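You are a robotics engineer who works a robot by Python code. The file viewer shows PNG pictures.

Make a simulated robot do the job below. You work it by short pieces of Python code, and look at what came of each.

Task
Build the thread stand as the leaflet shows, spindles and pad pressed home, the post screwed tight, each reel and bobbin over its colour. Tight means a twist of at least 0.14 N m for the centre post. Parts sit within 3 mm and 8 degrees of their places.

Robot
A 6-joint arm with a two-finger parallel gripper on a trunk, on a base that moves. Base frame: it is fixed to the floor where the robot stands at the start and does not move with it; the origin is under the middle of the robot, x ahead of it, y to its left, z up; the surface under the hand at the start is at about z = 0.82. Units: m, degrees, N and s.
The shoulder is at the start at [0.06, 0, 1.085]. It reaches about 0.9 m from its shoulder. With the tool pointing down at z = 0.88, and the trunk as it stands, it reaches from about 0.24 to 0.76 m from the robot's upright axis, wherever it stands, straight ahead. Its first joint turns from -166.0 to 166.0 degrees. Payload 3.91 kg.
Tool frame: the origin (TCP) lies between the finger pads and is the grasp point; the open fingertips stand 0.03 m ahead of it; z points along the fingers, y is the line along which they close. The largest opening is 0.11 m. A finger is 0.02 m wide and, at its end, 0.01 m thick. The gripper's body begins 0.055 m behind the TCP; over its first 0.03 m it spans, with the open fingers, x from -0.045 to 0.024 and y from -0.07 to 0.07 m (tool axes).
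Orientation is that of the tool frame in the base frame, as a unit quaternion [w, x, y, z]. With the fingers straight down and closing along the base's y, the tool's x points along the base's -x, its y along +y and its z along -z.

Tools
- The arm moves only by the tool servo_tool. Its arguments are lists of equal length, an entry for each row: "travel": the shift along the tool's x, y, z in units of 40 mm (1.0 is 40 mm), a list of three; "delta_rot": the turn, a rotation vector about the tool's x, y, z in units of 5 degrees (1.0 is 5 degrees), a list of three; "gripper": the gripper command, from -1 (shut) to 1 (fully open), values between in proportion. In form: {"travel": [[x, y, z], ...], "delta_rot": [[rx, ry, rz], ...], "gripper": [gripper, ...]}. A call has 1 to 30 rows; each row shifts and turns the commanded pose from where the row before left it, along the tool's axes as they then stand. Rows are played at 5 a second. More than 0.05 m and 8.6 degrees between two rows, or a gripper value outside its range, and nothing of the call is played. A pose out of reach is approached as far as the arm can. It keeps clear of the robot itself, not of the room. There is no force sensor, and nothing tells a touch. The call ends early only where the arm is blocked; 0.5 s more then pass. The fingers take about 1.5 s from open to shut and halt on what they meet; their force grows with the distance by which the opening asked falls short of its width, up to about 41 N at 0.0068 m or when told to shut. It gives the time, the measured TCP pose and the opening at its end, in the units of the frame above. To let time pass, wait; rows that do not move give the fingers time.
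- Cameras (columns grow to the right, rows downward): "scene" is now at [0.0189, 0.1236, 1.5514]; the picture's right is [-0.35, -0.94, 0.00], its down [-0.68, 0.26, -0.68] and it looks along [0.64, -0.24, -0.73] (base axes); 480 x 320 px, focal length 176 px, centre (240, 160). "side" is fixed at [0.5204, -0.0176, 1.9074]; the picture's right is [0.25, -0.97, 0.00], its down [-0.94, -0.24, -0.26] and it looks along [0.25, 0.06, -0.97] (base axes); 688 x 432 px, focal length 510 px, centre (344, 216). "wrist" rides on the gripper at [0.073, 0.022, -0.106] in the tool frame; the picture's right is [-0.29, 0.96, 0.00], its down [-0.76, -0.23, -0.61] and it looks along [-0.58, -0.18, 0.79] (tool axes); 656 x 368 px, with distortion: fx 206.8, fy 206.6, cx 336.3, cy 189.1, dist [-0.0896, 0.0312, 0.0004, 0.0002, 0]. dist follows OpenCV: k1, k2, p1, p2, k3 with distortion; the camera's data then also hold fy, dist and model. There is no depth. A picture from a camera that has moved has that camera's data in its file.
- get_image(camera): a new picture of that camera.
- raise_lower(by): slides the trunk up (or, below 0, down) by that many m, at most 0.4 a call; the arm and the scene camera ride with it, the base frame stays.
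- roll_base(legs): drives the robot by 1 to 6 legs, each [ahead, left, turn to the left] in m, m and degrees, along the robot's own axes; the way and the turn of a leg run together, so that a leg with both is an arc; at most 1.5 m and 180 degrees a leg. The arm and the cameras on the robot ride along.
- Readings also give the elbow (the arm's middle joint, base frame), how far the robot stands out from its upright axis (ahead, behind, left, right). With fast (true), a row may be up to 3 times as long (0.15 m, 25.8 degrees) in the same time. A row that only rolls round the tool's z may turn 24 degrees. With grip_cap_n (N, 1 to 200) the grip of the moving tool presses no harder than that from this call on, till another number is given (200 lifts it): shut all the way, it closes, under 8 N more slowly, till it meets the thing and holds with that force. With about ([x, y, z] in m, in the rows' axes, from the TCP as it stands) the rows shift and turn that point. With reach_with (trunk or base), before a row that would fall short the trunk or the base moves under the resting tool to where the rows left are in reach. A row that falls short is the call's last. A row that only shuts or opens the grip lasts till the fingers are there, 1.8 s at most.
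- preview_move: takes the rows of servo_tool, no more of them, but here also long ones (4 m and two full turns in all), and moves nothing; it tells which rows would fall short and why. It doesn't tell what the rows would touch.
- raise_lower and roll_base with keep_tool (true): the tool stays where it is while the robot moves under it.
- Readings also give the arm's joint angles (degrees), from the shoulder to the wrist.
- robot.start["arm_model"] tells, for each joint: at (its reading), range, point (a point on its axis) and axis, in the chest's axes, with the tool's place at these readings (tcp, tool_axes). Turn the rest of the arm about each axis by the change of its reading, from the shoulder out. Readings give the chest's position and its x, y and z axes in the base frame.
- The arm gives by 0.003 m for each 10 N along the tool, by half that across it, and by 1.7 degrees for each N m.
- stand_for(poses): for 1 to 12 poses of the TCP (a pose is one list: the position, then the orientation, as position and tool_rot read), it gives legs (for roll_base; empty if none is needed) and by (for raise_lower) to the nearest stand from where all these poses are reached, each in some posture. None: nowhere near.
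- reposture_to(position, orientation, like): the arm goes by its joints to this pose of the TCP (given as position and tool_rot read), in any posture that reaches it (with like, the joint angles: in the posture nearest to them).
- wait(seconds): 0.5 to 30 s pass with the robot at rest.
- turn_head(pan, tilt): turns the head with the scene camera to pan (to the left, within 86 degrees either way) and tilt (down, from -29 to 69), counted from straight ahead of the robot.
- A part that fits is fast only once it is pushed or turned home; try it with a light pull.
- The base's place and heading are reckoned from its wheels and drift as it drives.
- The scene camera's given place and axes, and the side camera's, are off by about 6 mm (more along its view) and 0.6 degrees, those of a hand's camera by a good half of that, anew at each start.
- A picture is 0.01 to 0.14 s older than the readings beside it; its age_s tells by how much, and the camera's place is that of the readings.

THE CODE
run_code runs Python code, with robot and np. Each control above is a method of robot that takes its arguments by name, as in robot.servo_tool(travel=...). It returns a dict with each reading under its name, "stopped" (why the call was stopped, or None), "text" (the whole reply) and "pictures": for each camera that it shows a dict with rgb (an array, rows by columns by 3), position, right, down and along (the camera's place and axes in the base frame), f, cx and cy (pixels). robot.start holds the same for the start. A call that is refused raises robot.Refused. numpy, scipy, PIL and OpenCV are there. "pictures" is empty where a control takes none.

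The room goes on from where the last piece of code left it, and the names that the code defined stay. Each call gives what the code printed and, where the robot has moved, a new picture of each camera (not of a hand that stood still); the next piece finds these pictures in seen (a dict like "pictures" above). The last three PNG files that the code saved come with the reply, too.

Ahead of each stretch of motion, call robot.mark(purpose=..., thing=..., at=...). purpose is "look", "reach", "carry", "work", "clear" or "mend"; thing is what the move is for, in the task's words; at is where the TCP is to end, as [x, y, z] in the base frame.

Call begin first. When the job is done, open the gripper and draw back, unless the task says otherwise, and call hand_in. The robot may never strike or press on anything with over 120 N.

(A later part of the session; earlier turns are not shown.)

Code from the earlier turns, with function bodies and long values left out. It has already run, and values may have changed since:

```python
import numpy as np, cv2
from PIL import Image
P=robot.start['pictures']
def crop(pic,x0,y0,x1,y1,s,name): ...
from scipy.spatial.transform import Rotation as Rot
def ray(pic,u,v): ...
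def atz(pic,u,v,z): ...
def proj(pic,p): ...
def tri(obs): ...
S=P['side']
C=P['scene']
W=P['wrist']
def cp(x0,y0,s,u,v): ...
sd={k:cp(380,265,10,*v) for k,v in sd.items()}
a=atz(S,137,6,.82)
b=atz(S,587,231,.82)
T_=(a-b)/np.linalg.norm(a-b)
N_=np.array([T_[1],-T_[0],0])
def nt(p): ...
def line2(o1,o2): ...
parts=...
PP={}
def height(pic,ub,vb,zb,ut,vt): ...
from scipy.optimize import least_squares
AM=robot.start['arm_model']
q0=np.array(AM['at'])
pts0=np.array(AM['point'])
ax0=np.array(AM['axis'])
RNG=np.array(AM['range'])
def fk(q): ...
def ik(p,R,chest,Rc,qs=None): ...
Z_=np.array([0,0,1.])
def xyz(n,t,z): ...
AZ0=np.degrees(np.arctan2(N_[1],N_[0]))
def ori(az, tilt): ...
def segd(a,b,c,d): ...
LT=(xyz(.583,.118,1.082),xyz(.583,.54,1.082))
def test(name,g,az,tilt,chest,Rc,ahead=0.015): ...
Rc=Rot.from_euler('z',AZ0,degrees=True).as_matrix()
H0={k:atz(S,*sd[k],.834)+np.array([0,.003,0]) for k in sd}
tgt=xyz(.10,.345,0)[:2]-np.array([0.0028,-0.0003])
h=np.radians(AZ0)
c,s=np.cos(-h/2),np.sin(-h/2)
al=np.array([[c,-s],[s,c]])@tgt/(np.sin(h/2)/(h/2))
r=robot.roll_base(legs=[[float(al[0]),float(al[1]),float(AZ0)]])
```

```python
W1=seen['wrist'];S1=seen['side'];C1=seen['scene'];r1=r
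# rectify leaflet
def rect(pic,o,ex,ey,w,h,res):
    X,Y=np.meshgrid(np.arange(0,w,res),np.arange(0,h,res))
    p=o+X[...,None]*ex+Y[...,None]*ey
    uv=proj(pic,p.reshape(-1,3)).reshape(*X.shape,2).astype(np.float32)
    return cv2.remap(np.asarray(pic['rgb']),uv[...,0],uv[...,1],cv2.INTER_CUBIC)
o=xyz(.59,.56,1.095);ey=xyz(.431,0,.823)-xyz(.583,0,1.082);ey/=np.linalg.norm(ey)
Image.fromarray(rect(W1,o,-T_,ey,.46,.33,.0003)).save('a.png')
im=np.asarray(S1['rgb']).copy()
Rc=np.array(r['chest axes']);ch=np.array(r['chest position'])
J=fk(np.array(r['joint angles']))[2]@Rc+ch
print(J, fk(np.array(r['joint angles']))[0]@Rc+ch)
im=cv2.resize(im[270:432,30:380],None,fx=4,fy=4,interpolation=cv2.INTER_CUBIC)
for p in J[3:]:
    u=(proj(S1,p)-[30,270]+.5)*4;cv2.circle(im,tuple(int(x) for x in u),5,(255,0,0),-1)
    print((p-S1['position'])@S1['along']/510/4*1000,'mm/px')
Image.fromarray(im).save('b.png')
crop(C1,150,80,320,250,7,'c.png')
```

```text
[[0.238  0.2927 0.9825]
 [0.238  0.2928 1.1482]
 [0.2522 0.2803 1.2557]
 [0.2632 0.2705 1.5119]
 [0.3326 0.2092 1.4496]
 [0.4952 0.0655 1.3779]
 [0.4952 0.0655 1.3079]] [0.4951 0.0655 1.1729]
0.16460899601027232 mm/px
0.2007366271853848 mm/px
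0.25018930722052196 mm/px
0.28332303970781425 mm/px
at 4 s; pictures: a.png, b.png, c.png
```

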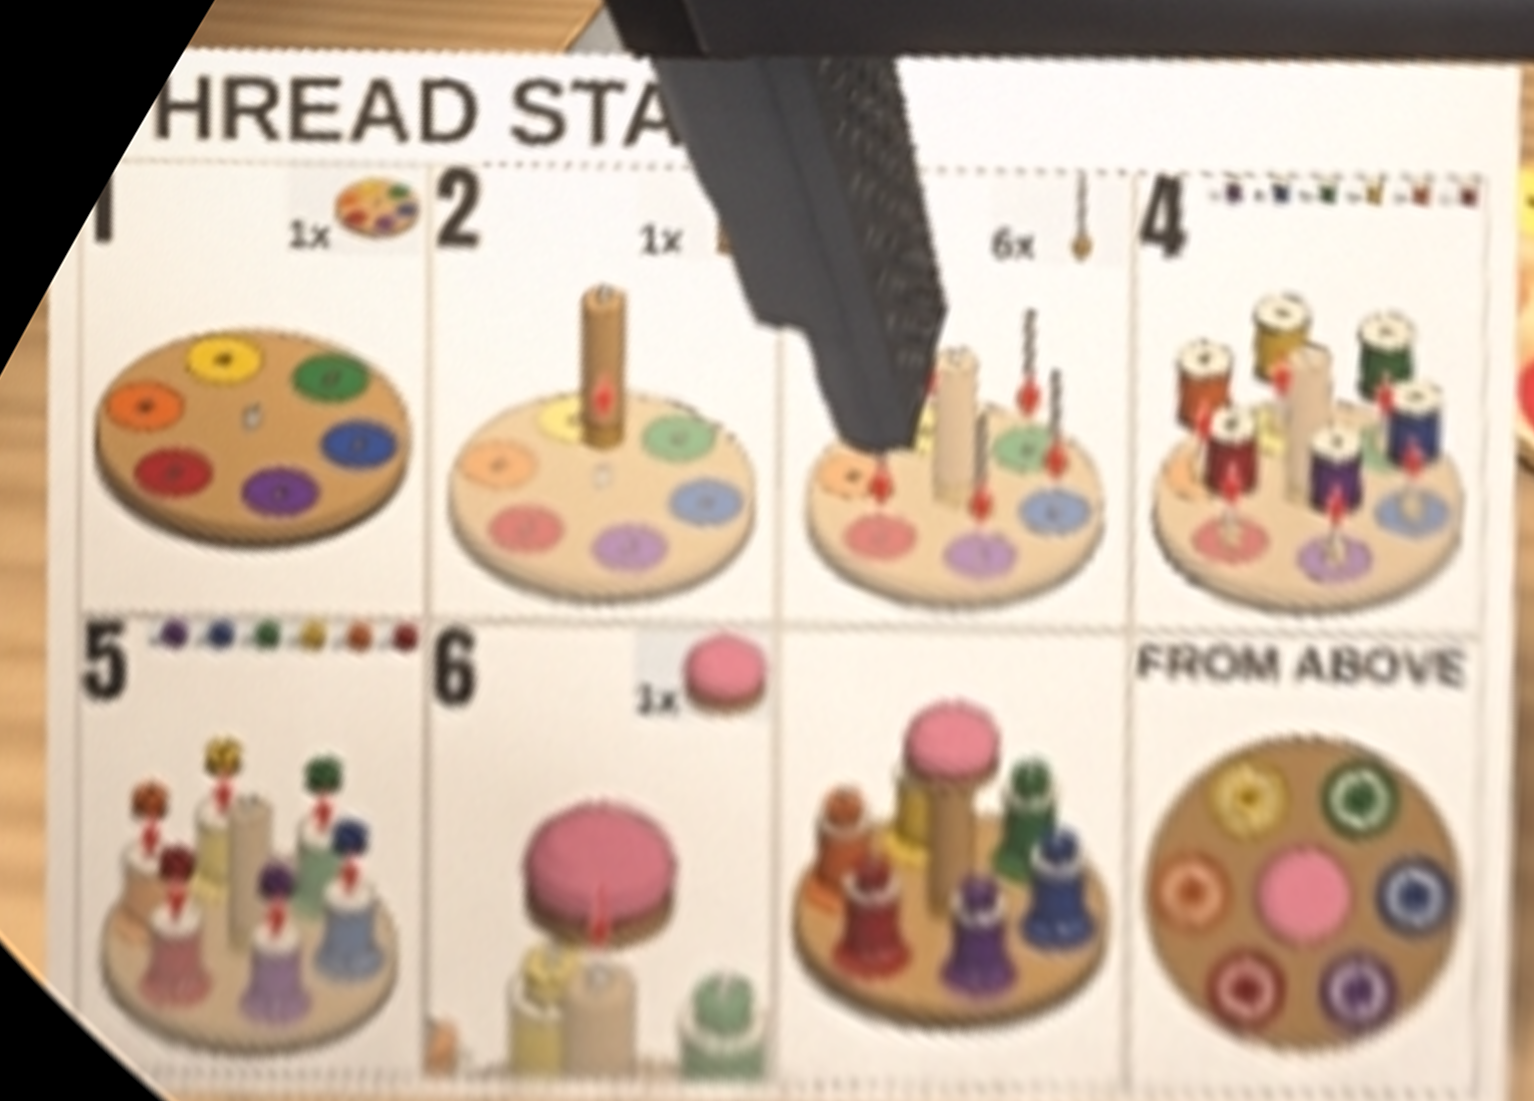

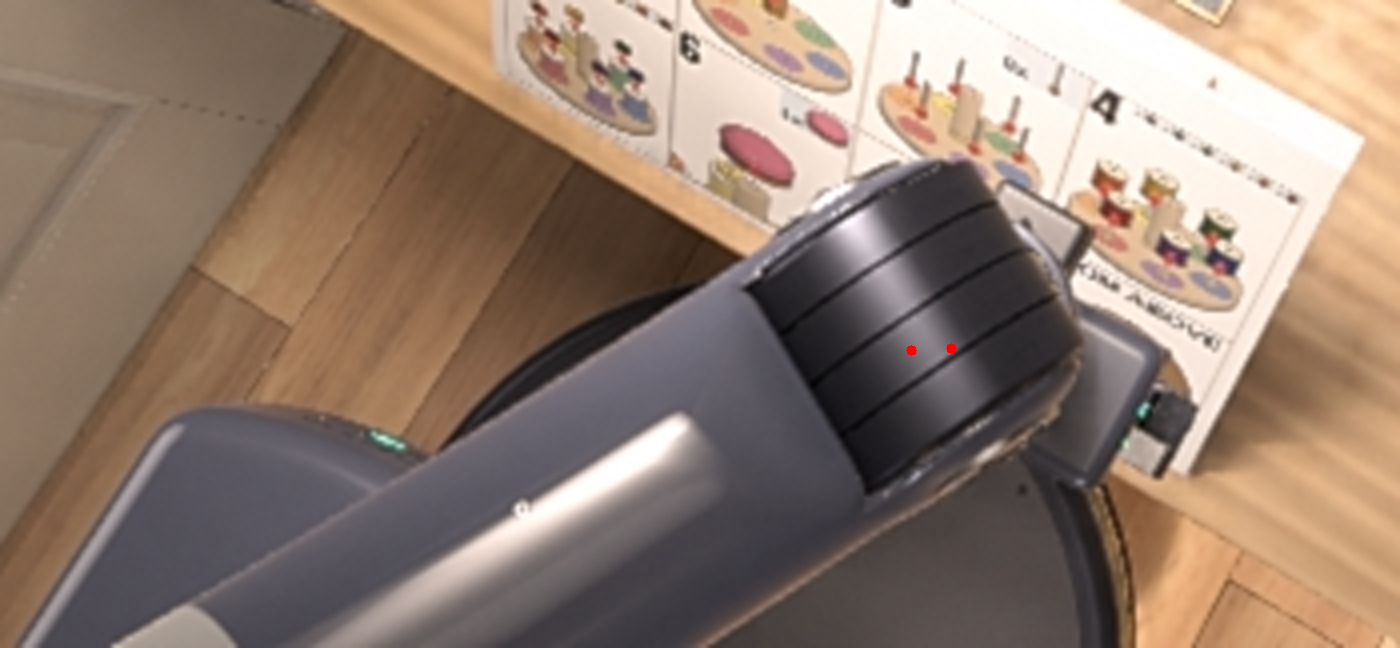

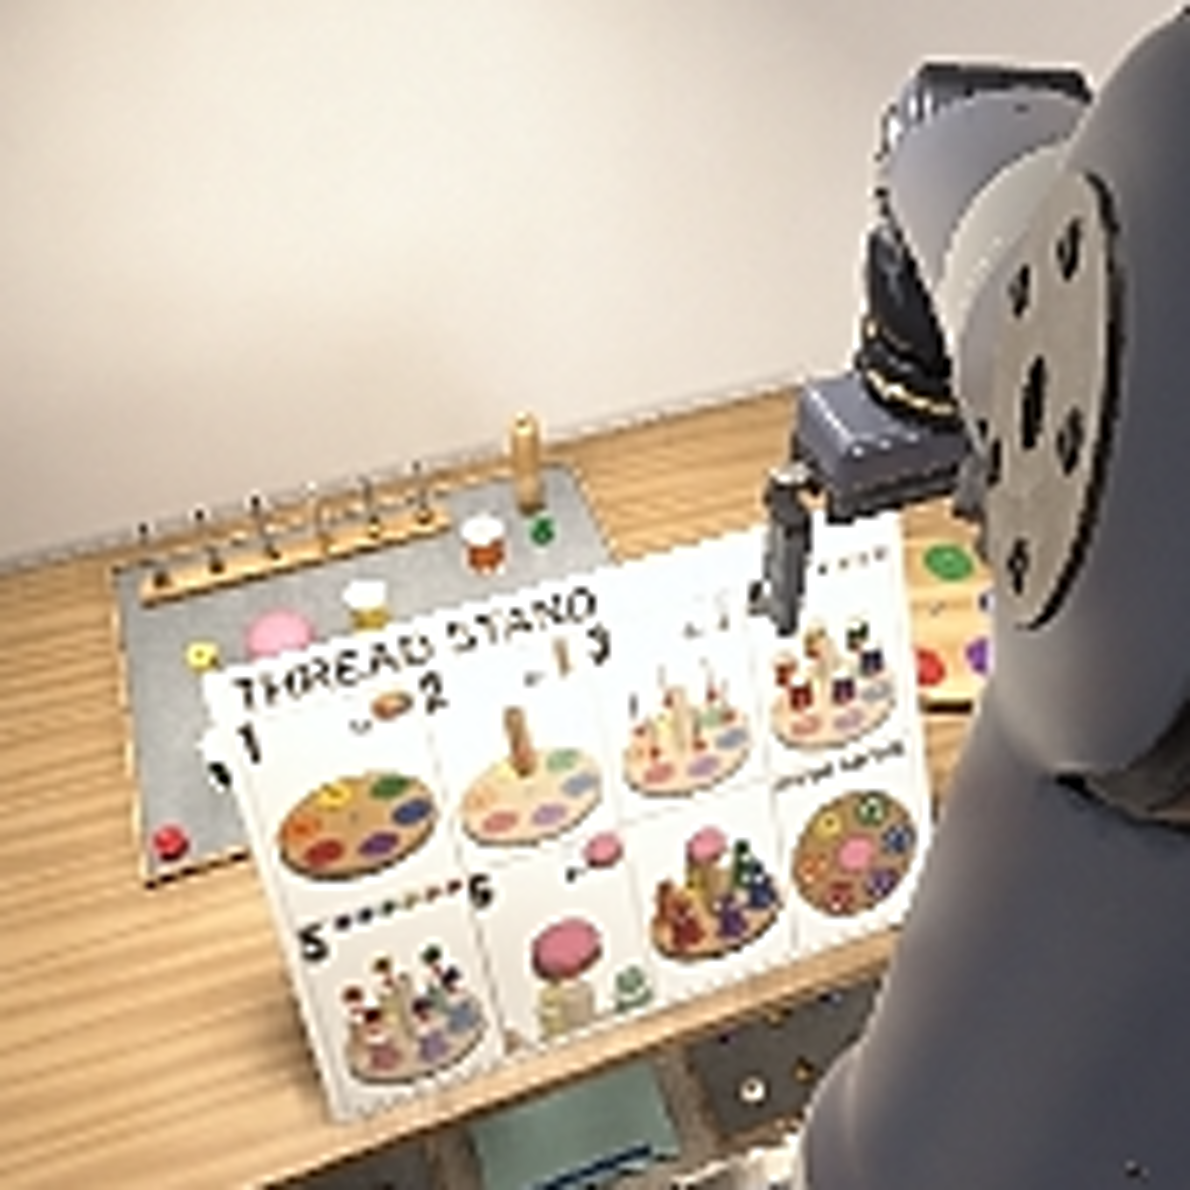

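```python
from scipy.interpolate import PchipInterpolator
def q2R(q): return Rot.from_quat([q[1],q[2],q[3],q[0]]).as_matrix()
def aztilt(R):
    y=R[:,1];az=np.degrees(np.arctan2(-y[0],y[1]))-AZ0
    h=np.array([np.cos(np.radians(az+AZ0)),np.sin(np.radians(az+AZ0)),0])
    return (az+180)%360-180,np.degrees(np.arctan2(R[:,2]@h,-R[2,2])),np.degrees(np.arcsin(y[2]))
class St: pass
st=St();st.r=r;st.p=np.array(r['position']);st.R=q2R(r['tool_rot']);st.az,st.tilt,_=aztilt(st.R);st.w=0.11
def g_of(w): return float(np.clip(2*w/0.11-1,-1,1))
def plan(keys,v=0.04,wv=7.5,off=np.zeros(3),nmin=2):
    # keys: (point, az, tilt, width); point = TCP + R@off
    K=[np.r_[st.p+st.R@off,st.az,st.tilt,st.w]]+[np.r_[k[0],k[1],k[2],st.w if k[3] is None else k[3]] for k in keys]
    K=np.array(K);d=np.diff(K,axis=0)
    L=np.maximum(np.maximum(np.linalg.norm(d[:,:3],axis=1)/v,np.hypot(d[:,3],d[:,4])/wv),1e-3)
    s=np.r_[0,np.cumsum(L)];f=PchipInterpolator(s,K,axis=0)
    ss=np.linspace(0,s[-1],600);D=np.diff(f(ss),axis=0)
    c=np.r_[0,np.cumsum(np.maximum(np.maximum(np.linalg.norm(D[:,:3],axis=1)/v,np.hypot(D[:,3],D[:,4])/wv),1e-9))]
    tot=c[-1];ra=min(2.5,max(tot,1e-3));n=max(nmin,int(np.ceil(tot+ra)))
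    tt=(np.arange(n*20)+.5)/20;vel=np.minimum(1,np.minimum(tt,n-tt)/ra);u=np.cumsum(vel)[19::20]/vel.sum()
    X=f(np.interp(u*tot,c,ss));X[-1]=K[-1]
    return [(x[:3]-ori(x[3],x[4])@off,x[3],x[4],x[5]) for x in X]
def rows(path):
    p,R=st.p,st.R;tr=[];dr=[];g=[]
    for (pp,az,tl,w) in path:
        RR=ori(az,tl);tr.append((R.T@(pp-p)/.04).tolist());dr.append((np.degrees(Rot.from_matrix(R.T@RR).as_rotvec())/5).tolist());g.append(g_of(w));p,R=pp,RR
    return dict(travel=tr,delta_rot=dr,gripper=g)
def slabd(p):
    q=nt(p);a=np.array([.431,.823]);b=np.array([.583,1.082]);x=q[[0,2]]
    u=np.clip((x-a)@(b-a)/((b-a)@(b-a)),0,1);dt=max(0,.118-q[1],q[1]-.54)
    return np.hypot(np.linalg.norm(x-a-u*(b-a)),dt)
def check(path,show=True):
    ch=np.array(st.r['chest position']);Rc=np.array(st.r['chest axes']).T;q=np.array(st.r['joint angles']);out=[]
    for (p,az,tl,w) in path:
        R=ori(az,tl);q,e,J=ik(p,R,ch,Rc,q)
        hp=[p+R@np.array(x) for x in [(a,b,c) for a in(-.045,.03) for b in(-.075,0,.075) for c in(-.055,-.1)]+[(0,w/2+.012,.03),(0,-w/2-.012,.03),(0,0,.09 if w<.005 else .03),(.095,.04,-.106),(.095,0,-.106),(.09,.022,-.13)]]
        out.append([e,segd(J[4],J[5],*LT),segd(J[5],p-R[:,2]*.1,*LT),min(slabd(x) for x in hp),q[3],abs(q[6]),np.linalg.norm(J[5]-J[1])])
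    o=np.array(out);res=dict(rows=len(path),ikerr=o[:,0].max(),fore=o[:,1].min(),wrist=o[:,2].min(),hand=o[:,3].min(),q4=o[:,4].min(),q7=o[:,5].max(),reach=o[:,6].max())
    if show: print({k:round(float(v),3) for k,v in res.items()})
    return res
def meas(): return np.array(st.r['position']),q2R(st.r['tool_rot'])
def report():
    p,R=meas();print('t',st.r['t'],'stop',st.r['stopped'],'ntz',nt(p),'az/tilt/roll',np.round(aztilt(R),2),'meas-cmd mm',np.round(nt(p-st.p)*1000,2),'w',st.r['width'],'q',st.r['joint angles'],'chest z',st.r['chest position'][2])
def run(path,chk=True,**kw):
    if chk:
        c=check(path);assert c['ikerr']<.002 and c['fore']>.052 and c['wrist']>.055 and c['hand']>.015,c
    for i in range(0,len(path),30):
        seg=path[i:i+30];st.r=robot.servo_tool(**rows(seg),**kw)
        st.p,st.az,st.tilt,st.w=seg[-1];st.R=ori(st.az,st.tilt)
        if st.r['stopped']: print(st.r['text']);break
    report()
SH={}
def snap(name,cam='wrist'):
    g=robot.get_image(camera=cam);pic=g['pictures'][cam]
    pic=dict(pic);pic['tp'],pic['tR']=(np.array(g['position']),q2R(g['tool_rot'])) if 'position' in g else meas()
    pic['w']=g.get('width',st.r['width']);SH[name]=pic;return pic
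W1=dict(W1);W1['tp'],W1['tR']=meas();SH['w1']=W1
print(st.az,st.tilt,nt(st.p))
path=plan([(xyz(.62,.225,1.165),-3,4,.09),(xyz(.76,.26,1.08),-6,10,.06)])
check(path)
print(robot.preview_move(**rows(path))['text'])
robot.mark(purpose="reach",thing="centre post",at=[float(x) for x in xyz(.9075,.26,.91)])
run(path)
print(st.r['text']);print(st.r['pictures'].keys())
p=snap('a1');crop(p,0,0,656,368,2.4,'a.png')
```

```text
-0.0933925377261744 0.014439445358114807 [0.464  0.1861 1.1728]
{'rows': 11.0, 'ikerr': 0.0, 'fore': 0.232, 'wrist': 0.181, 'hand': 0.058, 'q4': 56.687, 'q7': 26.088, 'reach': 0.588}
every row is in reach
{'rows': 11.0, 'ikerr': 0.0, 'fore': 0.232, 'wrist': 0.181, 'hand': 0.058, 'q4': 56.687, 'q7': 26.088, 'reach': 0.588}
t 7.4 stop None ntz [0.7597 0.2596 1.078 ] az/tilt/roll [-5.85  9.92 -0.09] meas-cmd mm [-0.27 -0.43 -2.  ] w 0.0604 q [7.9, 49.6, 0.0, 57.0, 0.3, 63.5, -2.2] chest z 1.1458
t: 7.4
position: [0.8004, 0.0627, 1.078]
tool_rot: [0.085, 0.175, 0.981, -0.016]
width: 0.0604
joint angles: [7.9, 49.6, 0.0, 57.0, 0.3, 63.5, -2.2]
elbow: [0.4754, 0.1972, 1.4083]
joints allow a turn about the tool's z of: [170.0, -170.0]
trunk travel left (down, up): [-0.587, 0.003]
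robot x, y, heading: [0.1792, 0.309, -14.6]
stands out: [0.698, 0.296, 0.296, 0.296]
chest position: [0.1806, 0.3079, 1.1458]
chest axes: [[0.9683, -0.2497, -0.0011], [0.2497, 0.9683, -0.0002], [0.0011, 0.0, 1.0]]
head pan, tilt: [-20.5, 46.8]
dict_keys([])
at 7 s; pictures: scene, wrist, side, a.png
```

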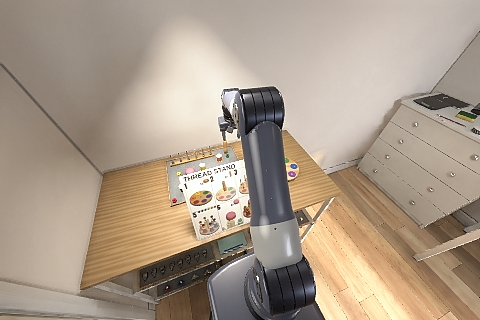

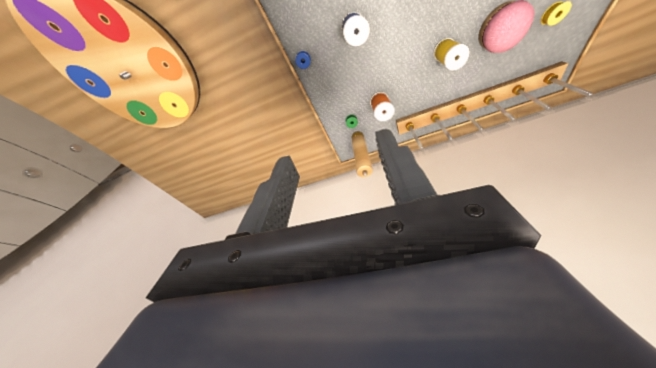

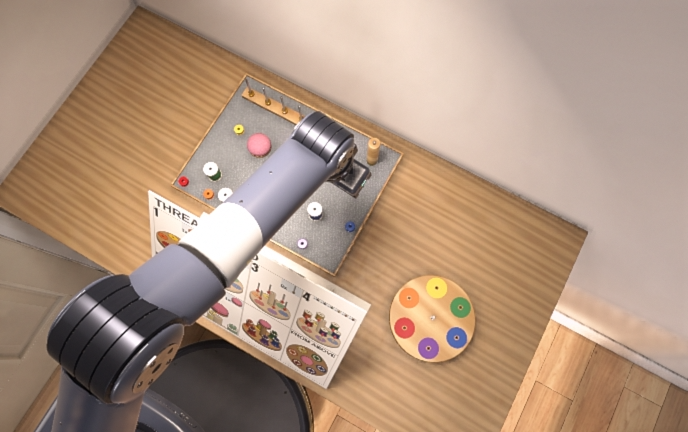

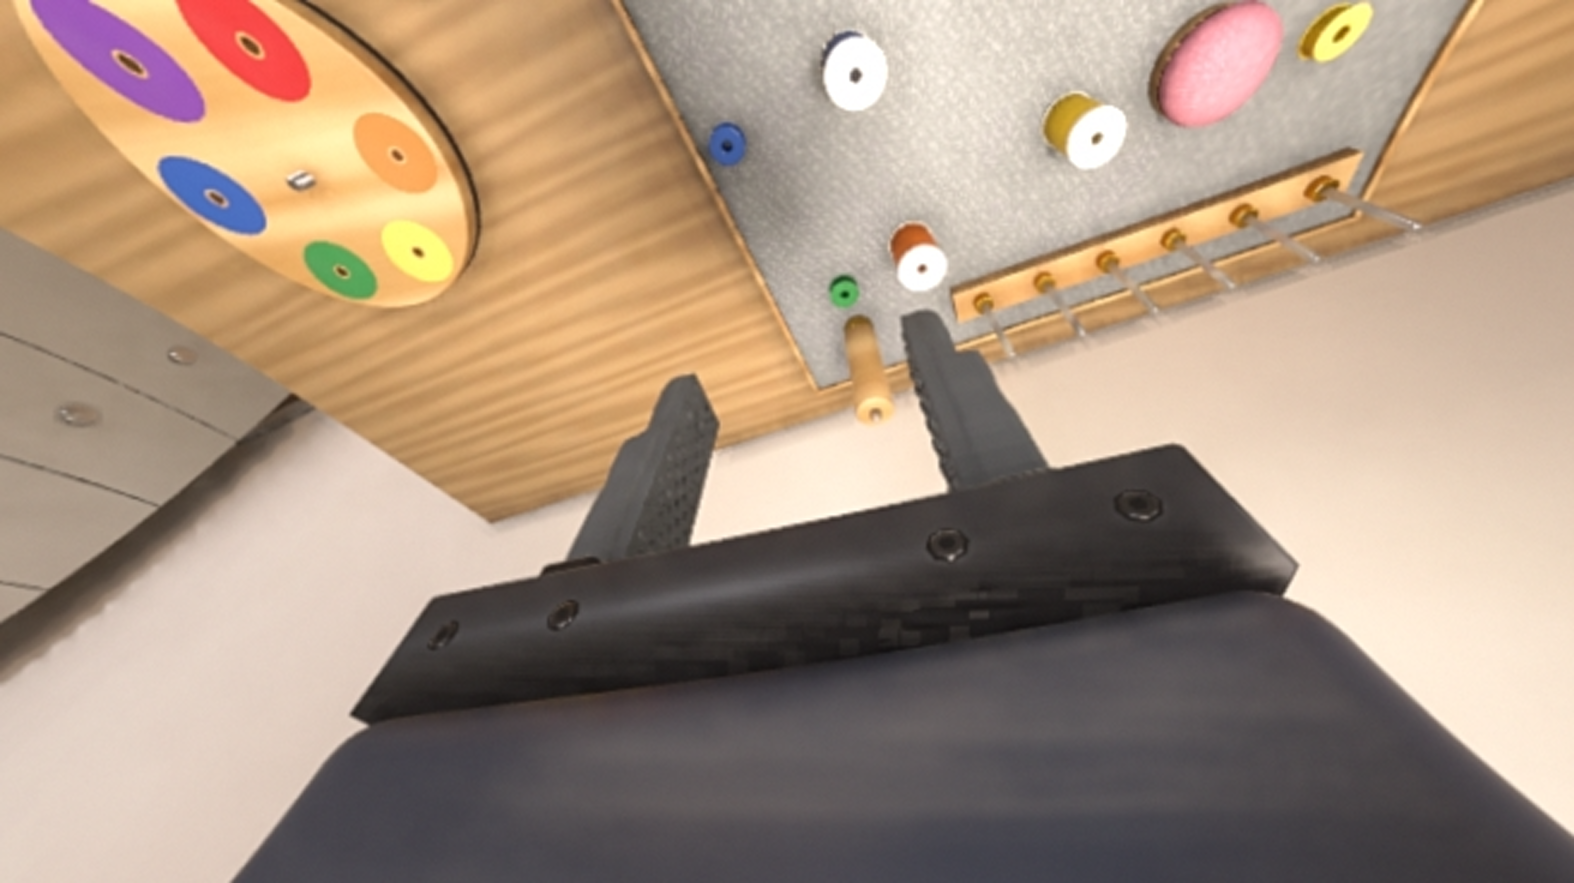

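```python
A1=SH['a1']
print(A1['position'],A1['tp'],A1['tR'].T@(A1['position']-A1['tp']),A1['tR'].T@np.array([A1['right'],A1['down'],A1['along']]).T, A1['age_s'])
print(W1['tR'].T@(W1['position']-W1['tp']),W1['tR'].T@np.array([W1['right'],W1['down'],W1['along']]).T)
def grid(pic,x0,y0,x1,y1,s,name,marks=None,step=10):
    im=np.asarray(pic['rgb'])[y0:y1,x0:x1];im=cv2.resize(im,None,fx=s,fy=s,interpolation=cv2.INTER_CUBIC).copy()
    for x in range((x0//step+1)*step,x1,step):
        X=int((x-x0+.5)*s);cv2.line(im,(X,0),(X,8),(0,0,255),1);cv2.putText(im,str(x),(X-14,20),0,.4,(0,0,255),1)
    for y in range((y0//step+1)*step,y1,step):
        Y=int((y-y0+.5)*s);cv2.line(im,(0,Y),(8,Y),(0,0,255),1);cv2.putText(im,str(y),(10,Y+4),0,.4,(0,0,255),1)
    if marks is not None:
        for m in np.atleast_2d(marks):
            cv2.circle(im,(int(round(((m[0]-x0+.5)*s-.5)*16)),int(round(((m[1]-y0+.5)*s-.5)*16))),24,(0,255,255),-1,cv2.LINE_AA,4)
    if name: Image.fromarray(im).save(name)
    return im
grid(A1,330,85,450,185,11,'a.png')
grid(A1,480,50,610,130,11,'b.png')
for k,uv in dict(yellow=(418,252),green=(341,271),blue=(216,197),purple=(129,63),red=(250,45),orange=(397,154)).items():
    p,e=tri([(A1,*cp(0,0,2.4,*uv)),(S,*sd[k])]);print(k,nt(p),np.round(e,4),nt(atz(A1,*cp(0,0,2.4,*uv),.833)))
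for k,uv,us in [('post',(875,414),(1072,412)),('r_orange',(921,268),(892,513)),('r_blue',(855,75),(773,745)),('r_yellow',(1097,137),(630,475)),('b_blue',(727,145),(951,831)),('b_green',(844,294),(1018,567)),('b_yellow',(1342,33),(394,345))]:
    p,e=tri([(A1,*cp(0,0,2.4,*uv)),(S,*cp(160,60,5,*us))]);print(k,nt(p),np.round(e,4))
```

```text
[0.7236 0.1139 1.1701] [0.8004 0.0627 1.078 ] [ 0.0726  0.0213 -0.1062] [[-0.2887 -0.7607 -0.5813]
 [ 0.9575 -0.2291 -0.1756]
 [ 0.0004 -0.6072  0.7945]] 0.027
[ 0.0732  0.0224 -0.1048] [[-0.2901 -0.7607 -0.5807]
 [ 0.957  -0.2317 -0.1745]
 [-0.0018 -0.6064  0.7952]]
yellow [0.7109 0.0085 0.8436] [0.0057 0.0057] [0.7063 0.0011 0.833 ]
green [ 0.6982 -0.052   0.8431] [0.006 0.006] [ 0.6929 -0.0605  0.833 ]
blue [ 0.6396 -0.0706  0.8436] [0.0061 0.0061] [ 0.6327 -0.0796  0.833 ]
purple [ 0.5939 -0.0289  0.8454] [0.0056 0.0056] [ 0.5858 -0.0382  0.833 ]
red [0.6067 0.0317 0.8468] [0.0054 0.0054] [0.599  0.0235 0.833 ]
orange [0.6647 0.0501 0.845 ] [0.0058 0.0058] [0.6588 0.0436 0.833 ]
post [0.9098 0.2591 0.9194] [0.0033 0.0033]
r_orange [0.8612 0.3194 0.8404] [0.0025 0.0025]
r_blue [0.7272 0.306  0.8941] [0.0045 0.0045]
r_yellow [0.8179 0.4344 0.8452] [0.0037 0.0037]
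b_blue [0.741  0.2289 0.8429] [0.0053 0.0053]
b_green [0.8702 0.2603 0.8226] [0.0036 0.0036]
b_yellow [0.8198 0.5585 0.8448] [0.0039 0.0039]
at 7 s; pictures: a.png, b.png
```

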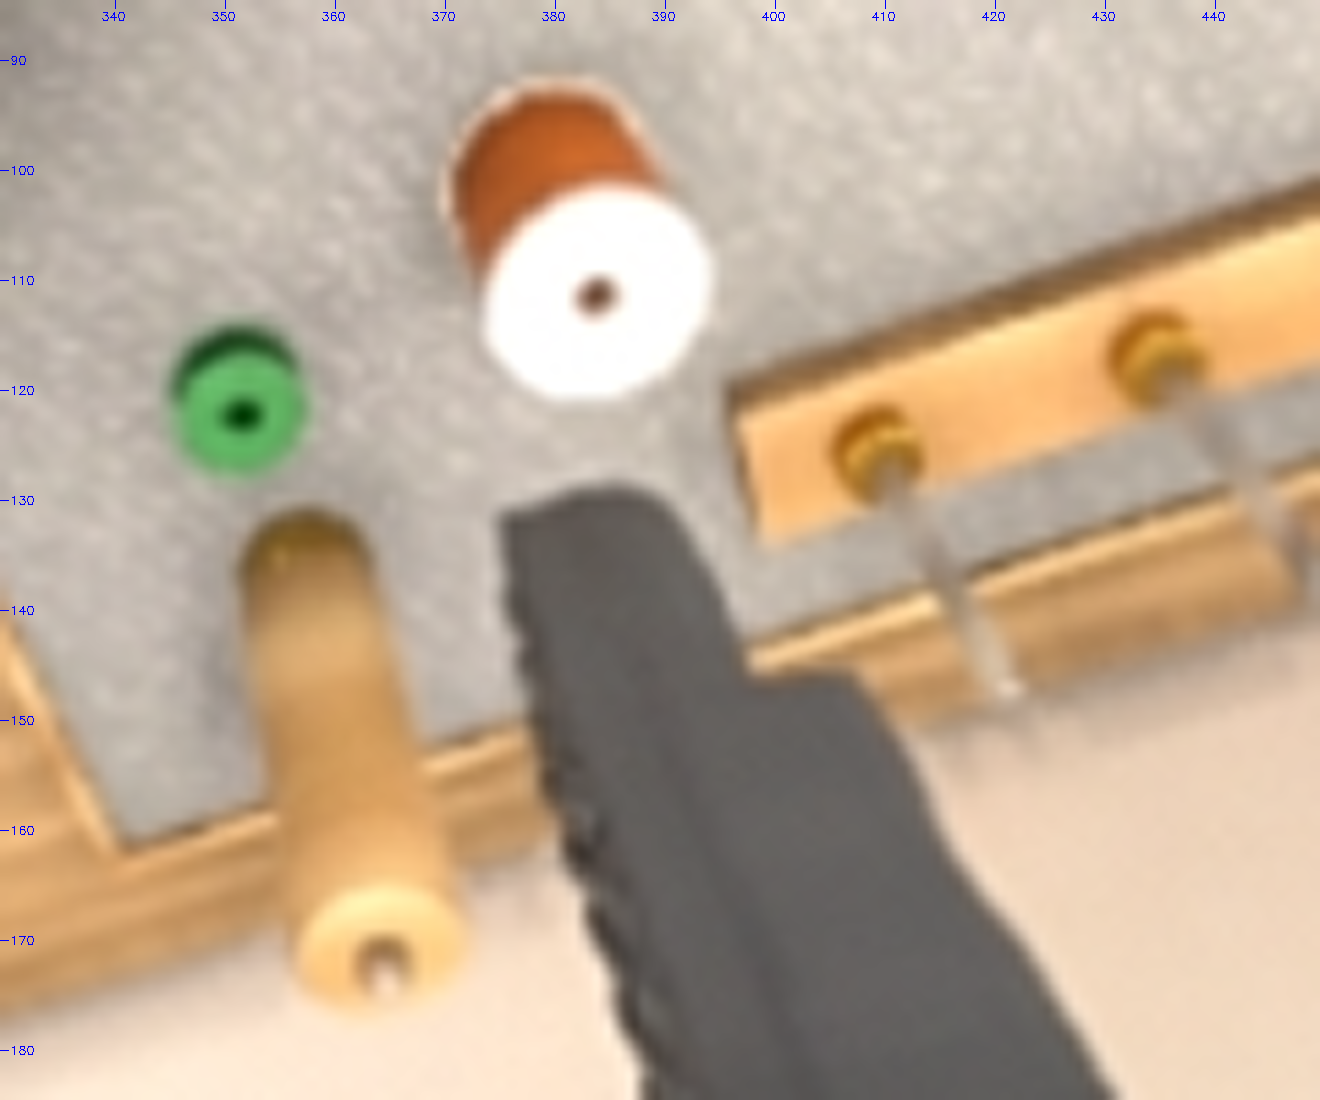

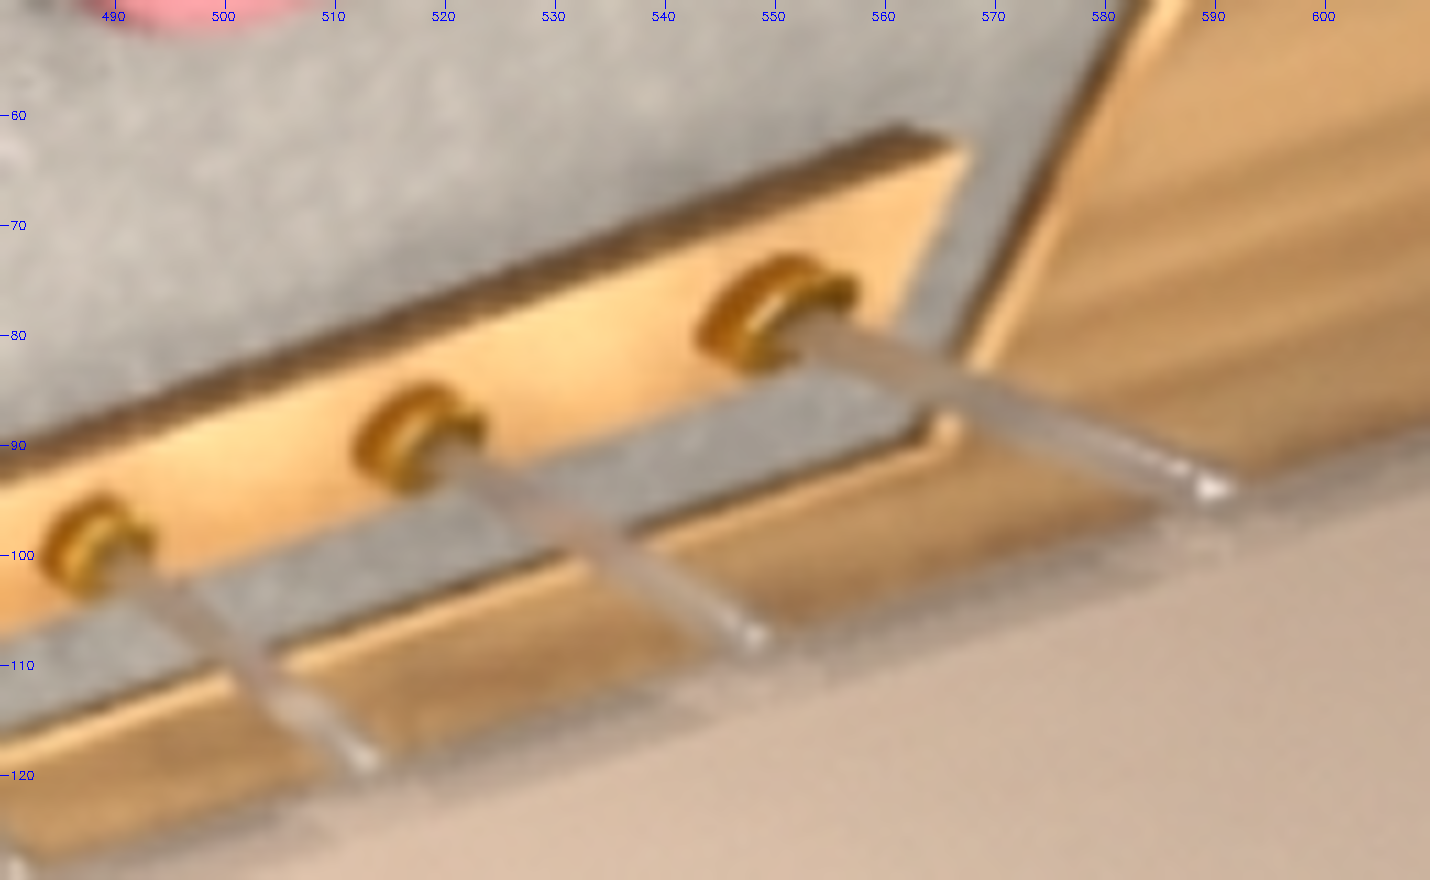

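```python
g=robot.get_image(camera='wrist');print(g['text'])
pb=atz(A1,357.5,136.3,.823);print(nt(pb),height(A1,357.5,136.3,.823,364.2,170.6))
def snap(name,cam='wrist'):
    g=robot.get_image(camera=cam);pic=dict(g['pictures'][cam])
    pic['tp'],pic['tR']=(np.array(g['position']),q2R(g['tool_rot'])) if 'position' in g else meas()
    pic['w']=g.get('width',st.r['width']);pic['cp'],pic['cR']=st.p.copy(),st.R.copy();pic['q']=st.r['joint angles'];SH[name]=pic
    if cam=='wrist':
        Rk=np.array([pic['right'],pic['down'],pic['along']]).T
        print(name,'cam in read tool',np.round(pic['tR'].T@(pic['position']-pic['tp'])*1000,2),'in cmd tool',np.round(st.R.T@(pic['position']-st.p)*1000,2),'rot vs cmd',np.round(np.degrees(Rot.from_matrix(st.R.T@Rk@RM0.T).as_rotvec()),2),'vs read',np.round(np.degrees(Rot.from_matrix(pic['tR'].T@Rk@RM0.T).as_rotvec()),2))
    return pic
RM0=Rot.from_matrix(np.array([[-0.2894,-0.7607,-0.581],[0.9572,-0.2303,-0.1751],[-0.0005,-0.6069,0.7948]])).as_matrix()
snap('a1');A1=SH['a1']
gp=pb.copy();gp[2]=.905
Rg=ori(-7,20)
path=plan([(gp-Rg[:,2]*.085,-7,20,.05)])
run(path)
A2=snap('a2');crop(A2,0,0,656,368,2.4,'a.png')
```

```text
taken
[0.9005 0.259  0.823 ] 0.923225540446406
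a1 cam in read tool [  72.55   21.32 -106.22] in cmd tool [  73.03   20.79 -104.37] rot vs cmd [ 0.13  0.07 -0.2 ] vs read [ 0.06 -0.01 -0.04]
{'rows': 7.0, 'ikerr': 0.0, 'fore': 0.151, 'wrist': 0.188, 'hand': 0.106, 'q4': 35.393, 'q7': 1.973, 'reach': 0.649}
t 9.2 stop None ntz [0.8718 0.2635 0.9838] az/tilt/roll [-6.9  19.68  0.07] meas-cmd mm [ 0.09  1.   -1.07] w 0.0509 q [6.3, 70.2, 0.0, 35.8, -0.2, 54.2, 0.8] chest z 1.1458
a2 cam in read tool [  72.21   22.33 -104.6 ] in cmd tool [  72.05   23.07 -104.04] rot vs cmd [-0.02  0.22  0.11] vs read [ 0.07 -0.1   0.18]
at 9 s; pictures: scene, wrist, side, a.png
```

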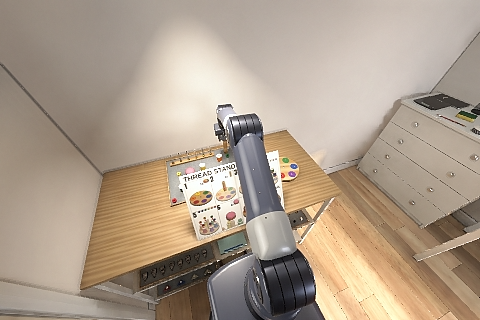

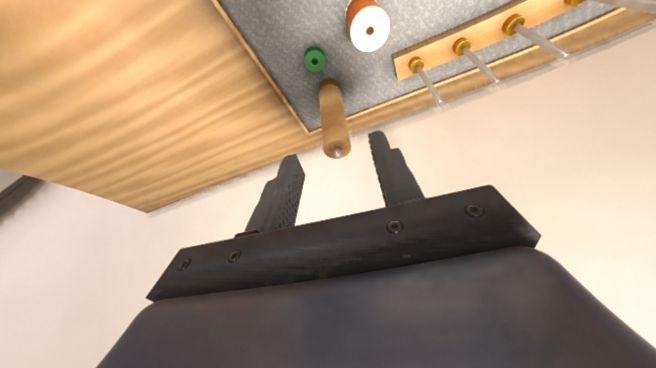

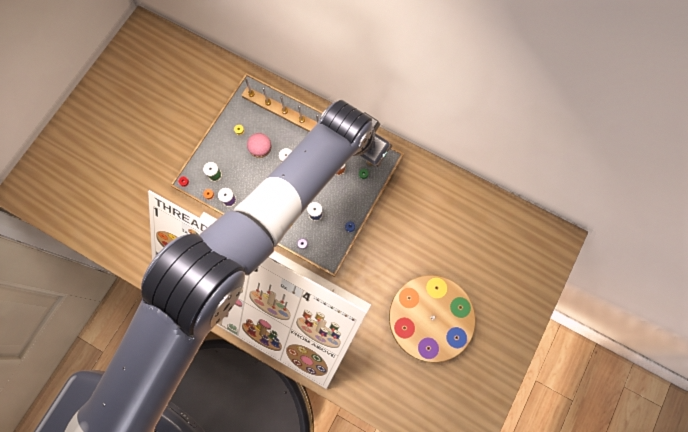

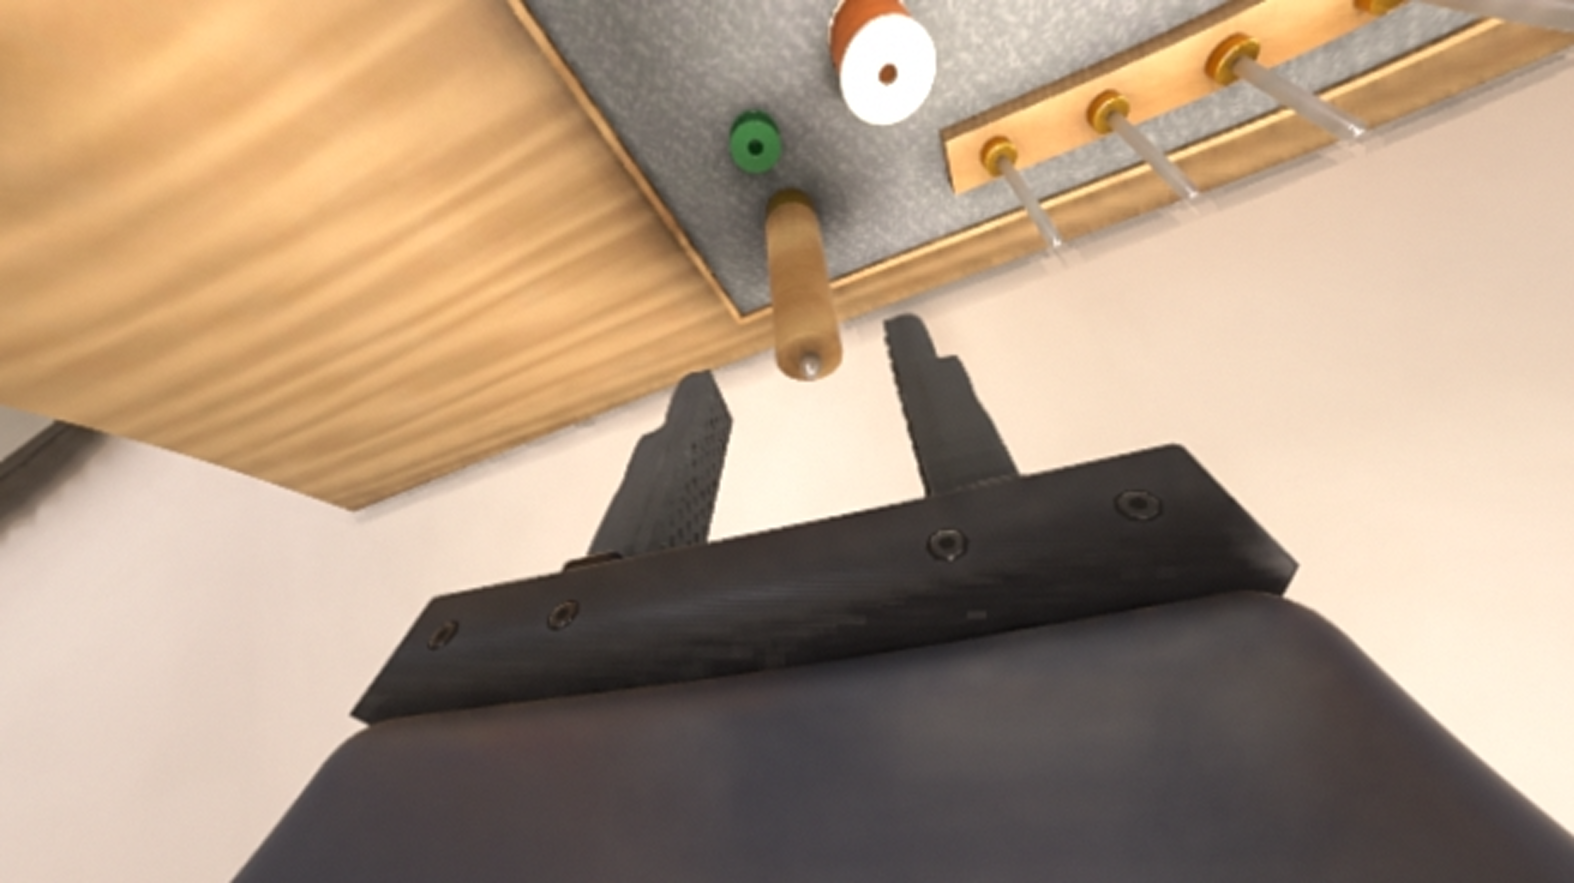

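```python
def toolcam(pic,t=(0.0727,0.0218,-0.1055),Rm=None):
    Rm=RM0 if Rm is None else Rm
    d=dict(pic);d['position']=np.array(t);d['right'],d['down'],d['along']=Rm.T;return d
def tips(w): return np.array([[x,s*w/2,.03] for s in(-1,1) for x in(.01,-.01)])
ims=[]
for pic,w in [(P['wrist'],.11),(A2,.05)]:
    uv=proj(toolcam(pic),tips(w));print(uv)
    row=[]
    for k in (0,2):
        c=np.round(uv[k:k+2].mean(0)).astype(int)
        row.append(grid(pic,c[0]-22,c[1]-16,c[0]+22,c[1]+22,15,None,uv,step=5))
    ims.append(np.hstack(row))
Image.fromarray(np.vstack(ims)).save('a.png')
grid(A2,295,40,375,170,10,'b.png')
grid(A2,380,0,600,120,7,'c.png')
```

```text
[[264.3972 167.2849]
 [276.0716 187.1299]
 [409.4602 127.2801]
 [411.9445 152.4891]]
[[300.1959 157.0477]
 [309.9309 178.3578]
 [366.5201 138.72  ]
 [372.0237 162.5141]]
at 9 s; pictures: a.png, b.png, c.png
```

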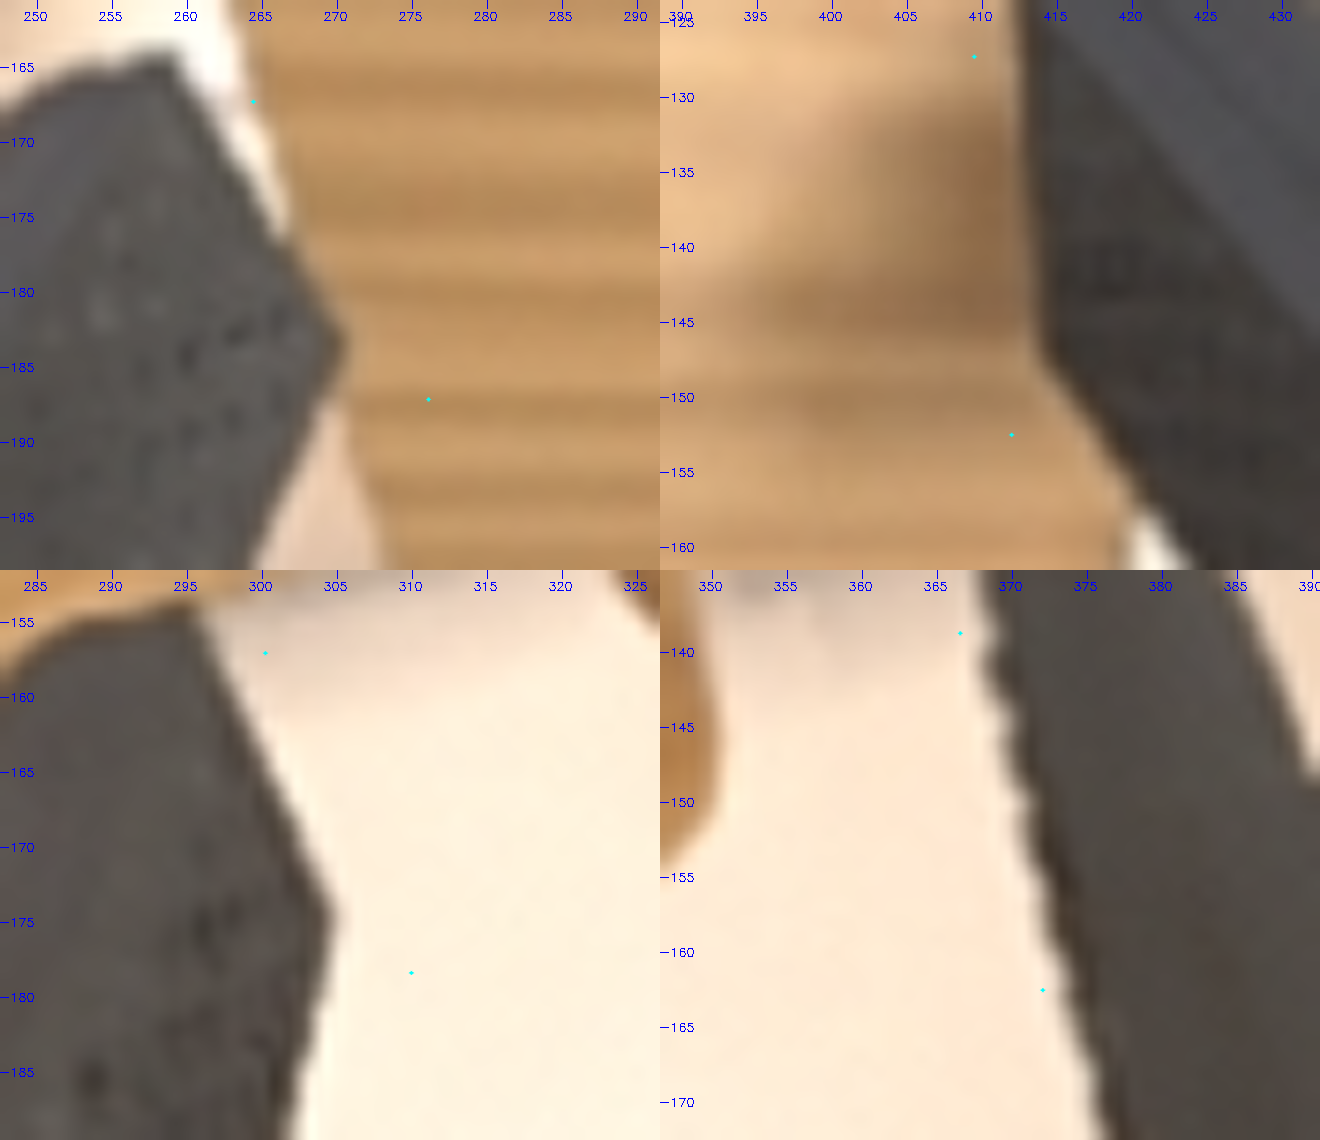

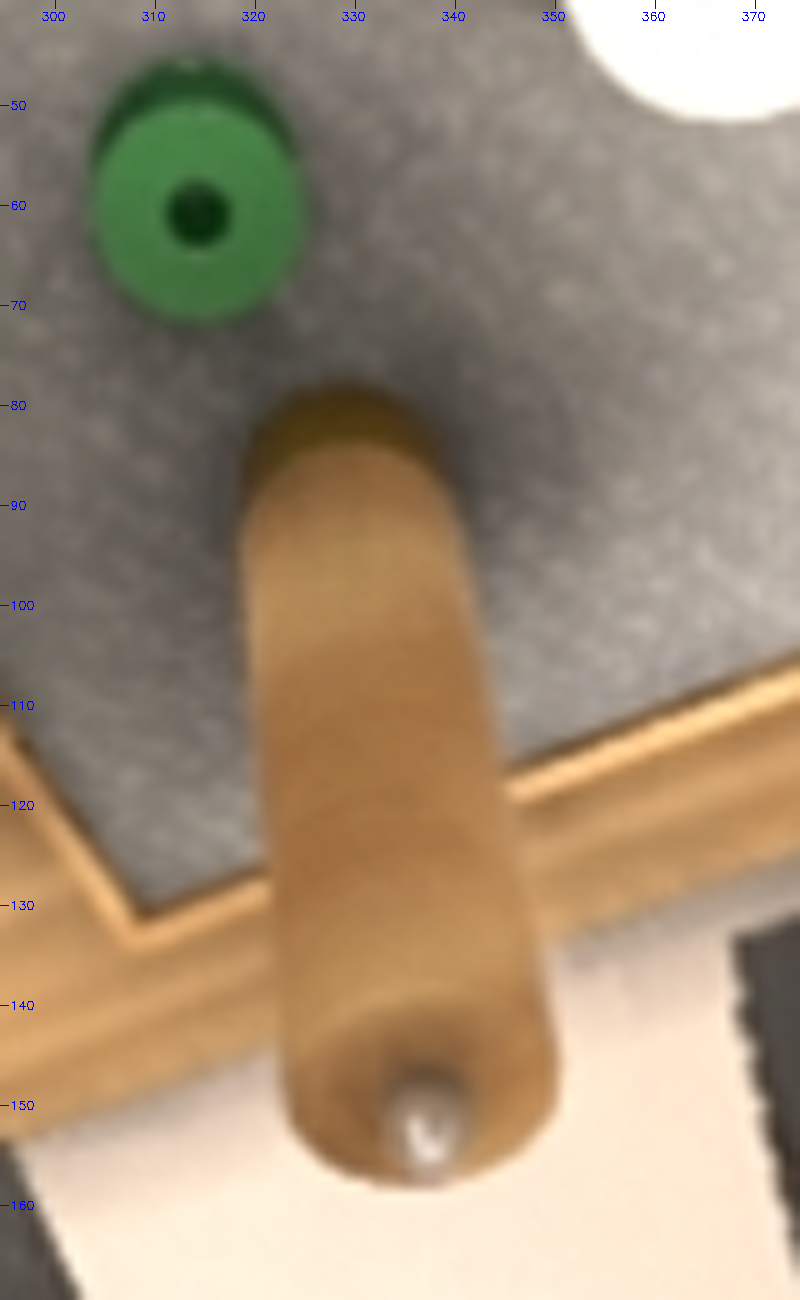

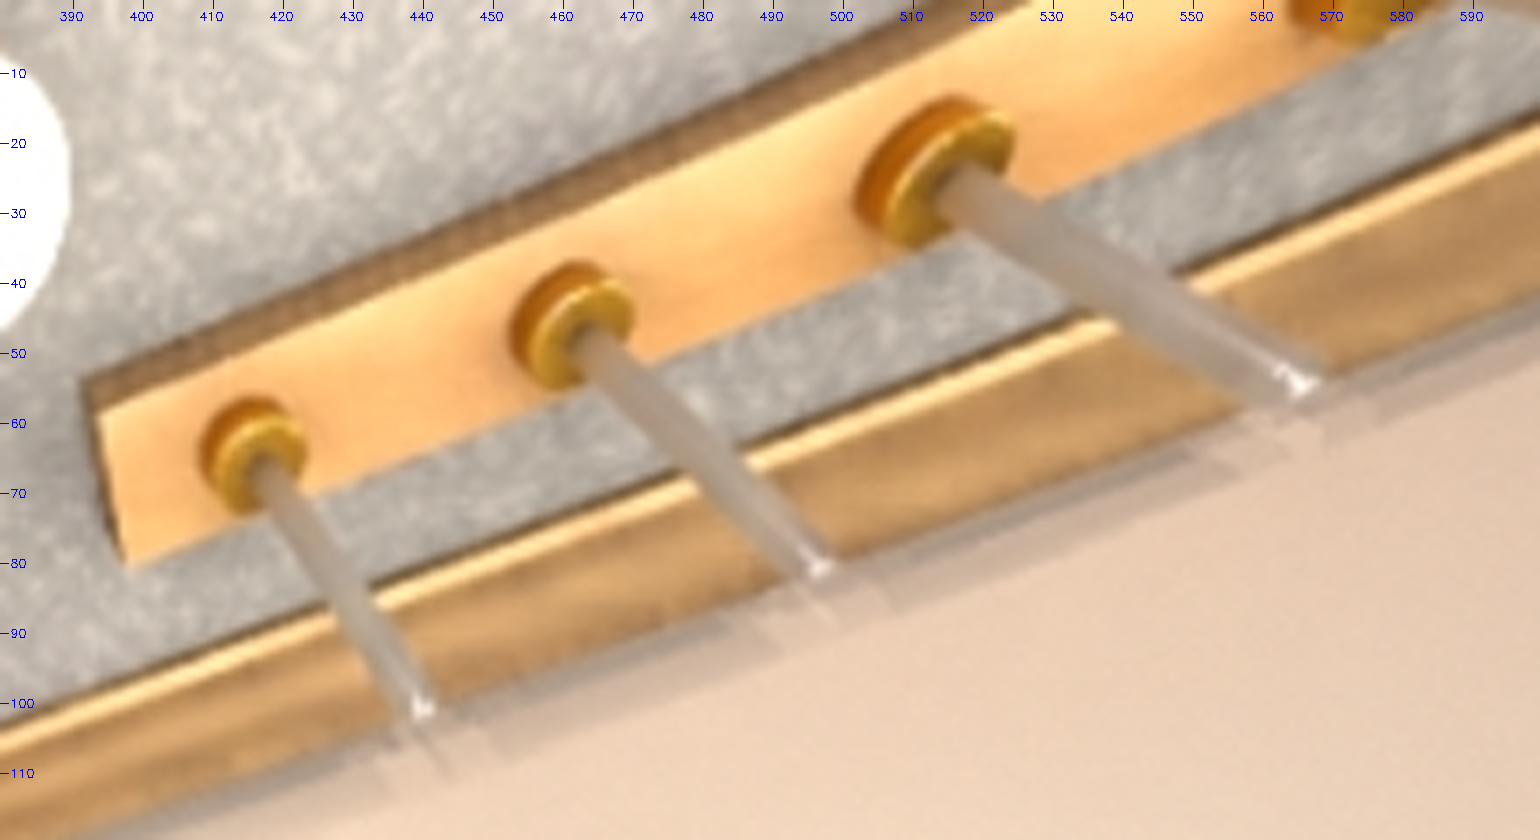

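```python
ims=[]
for pic,c in [(P['wrist'],(418,124)),(W1,(418,128)),(W1,(262,172)),(A1,(292,164)),(A1,(380,134)),(A2,(372,136))]:
    ims.append(grid(pic,c[0]-14,c[1]-14,c[0]+14,c[1]+14,17,None,step=5))
Image.fromarray(np.vstack([np.hstack(ims[:3]),np.hstack(ims[3:])])).save('a.png')
avg=np.mean([np.asarray(x['rgb'],float) for x in (P['wrist'],W1,A1,A2)],0)
B=dict(rgb=np.clip(avg*2.2,0,255).astype(np.uint8))
ims=[]
for c in [(184,264),(234,256),(394,227),(474,210)]:
    ims.append(grid(B,c[0]-12,c[1]-12,c[0]+12,c[1]+12,15,None,step=5))
im2=[]
for c in [(149,297),(182,250),(491,188),(537,237)]:
    im2.append(grid(A2,c[0]-12,c[1]-12,c[0]+12,c[1]+12,15,None,step=5))
Image.fromarray(np.vstack([np.hstack(ims),np.hstack(im2)])).save('b.png')
print(proj(toolcam(A2),[[.024,-.07,-.055],[.024,.07,-.055]]))
```

```text
[[165.5557 252.8374]
 [531.7491 173.9403]]
at 9 s; pictures: a.png, b.png
```

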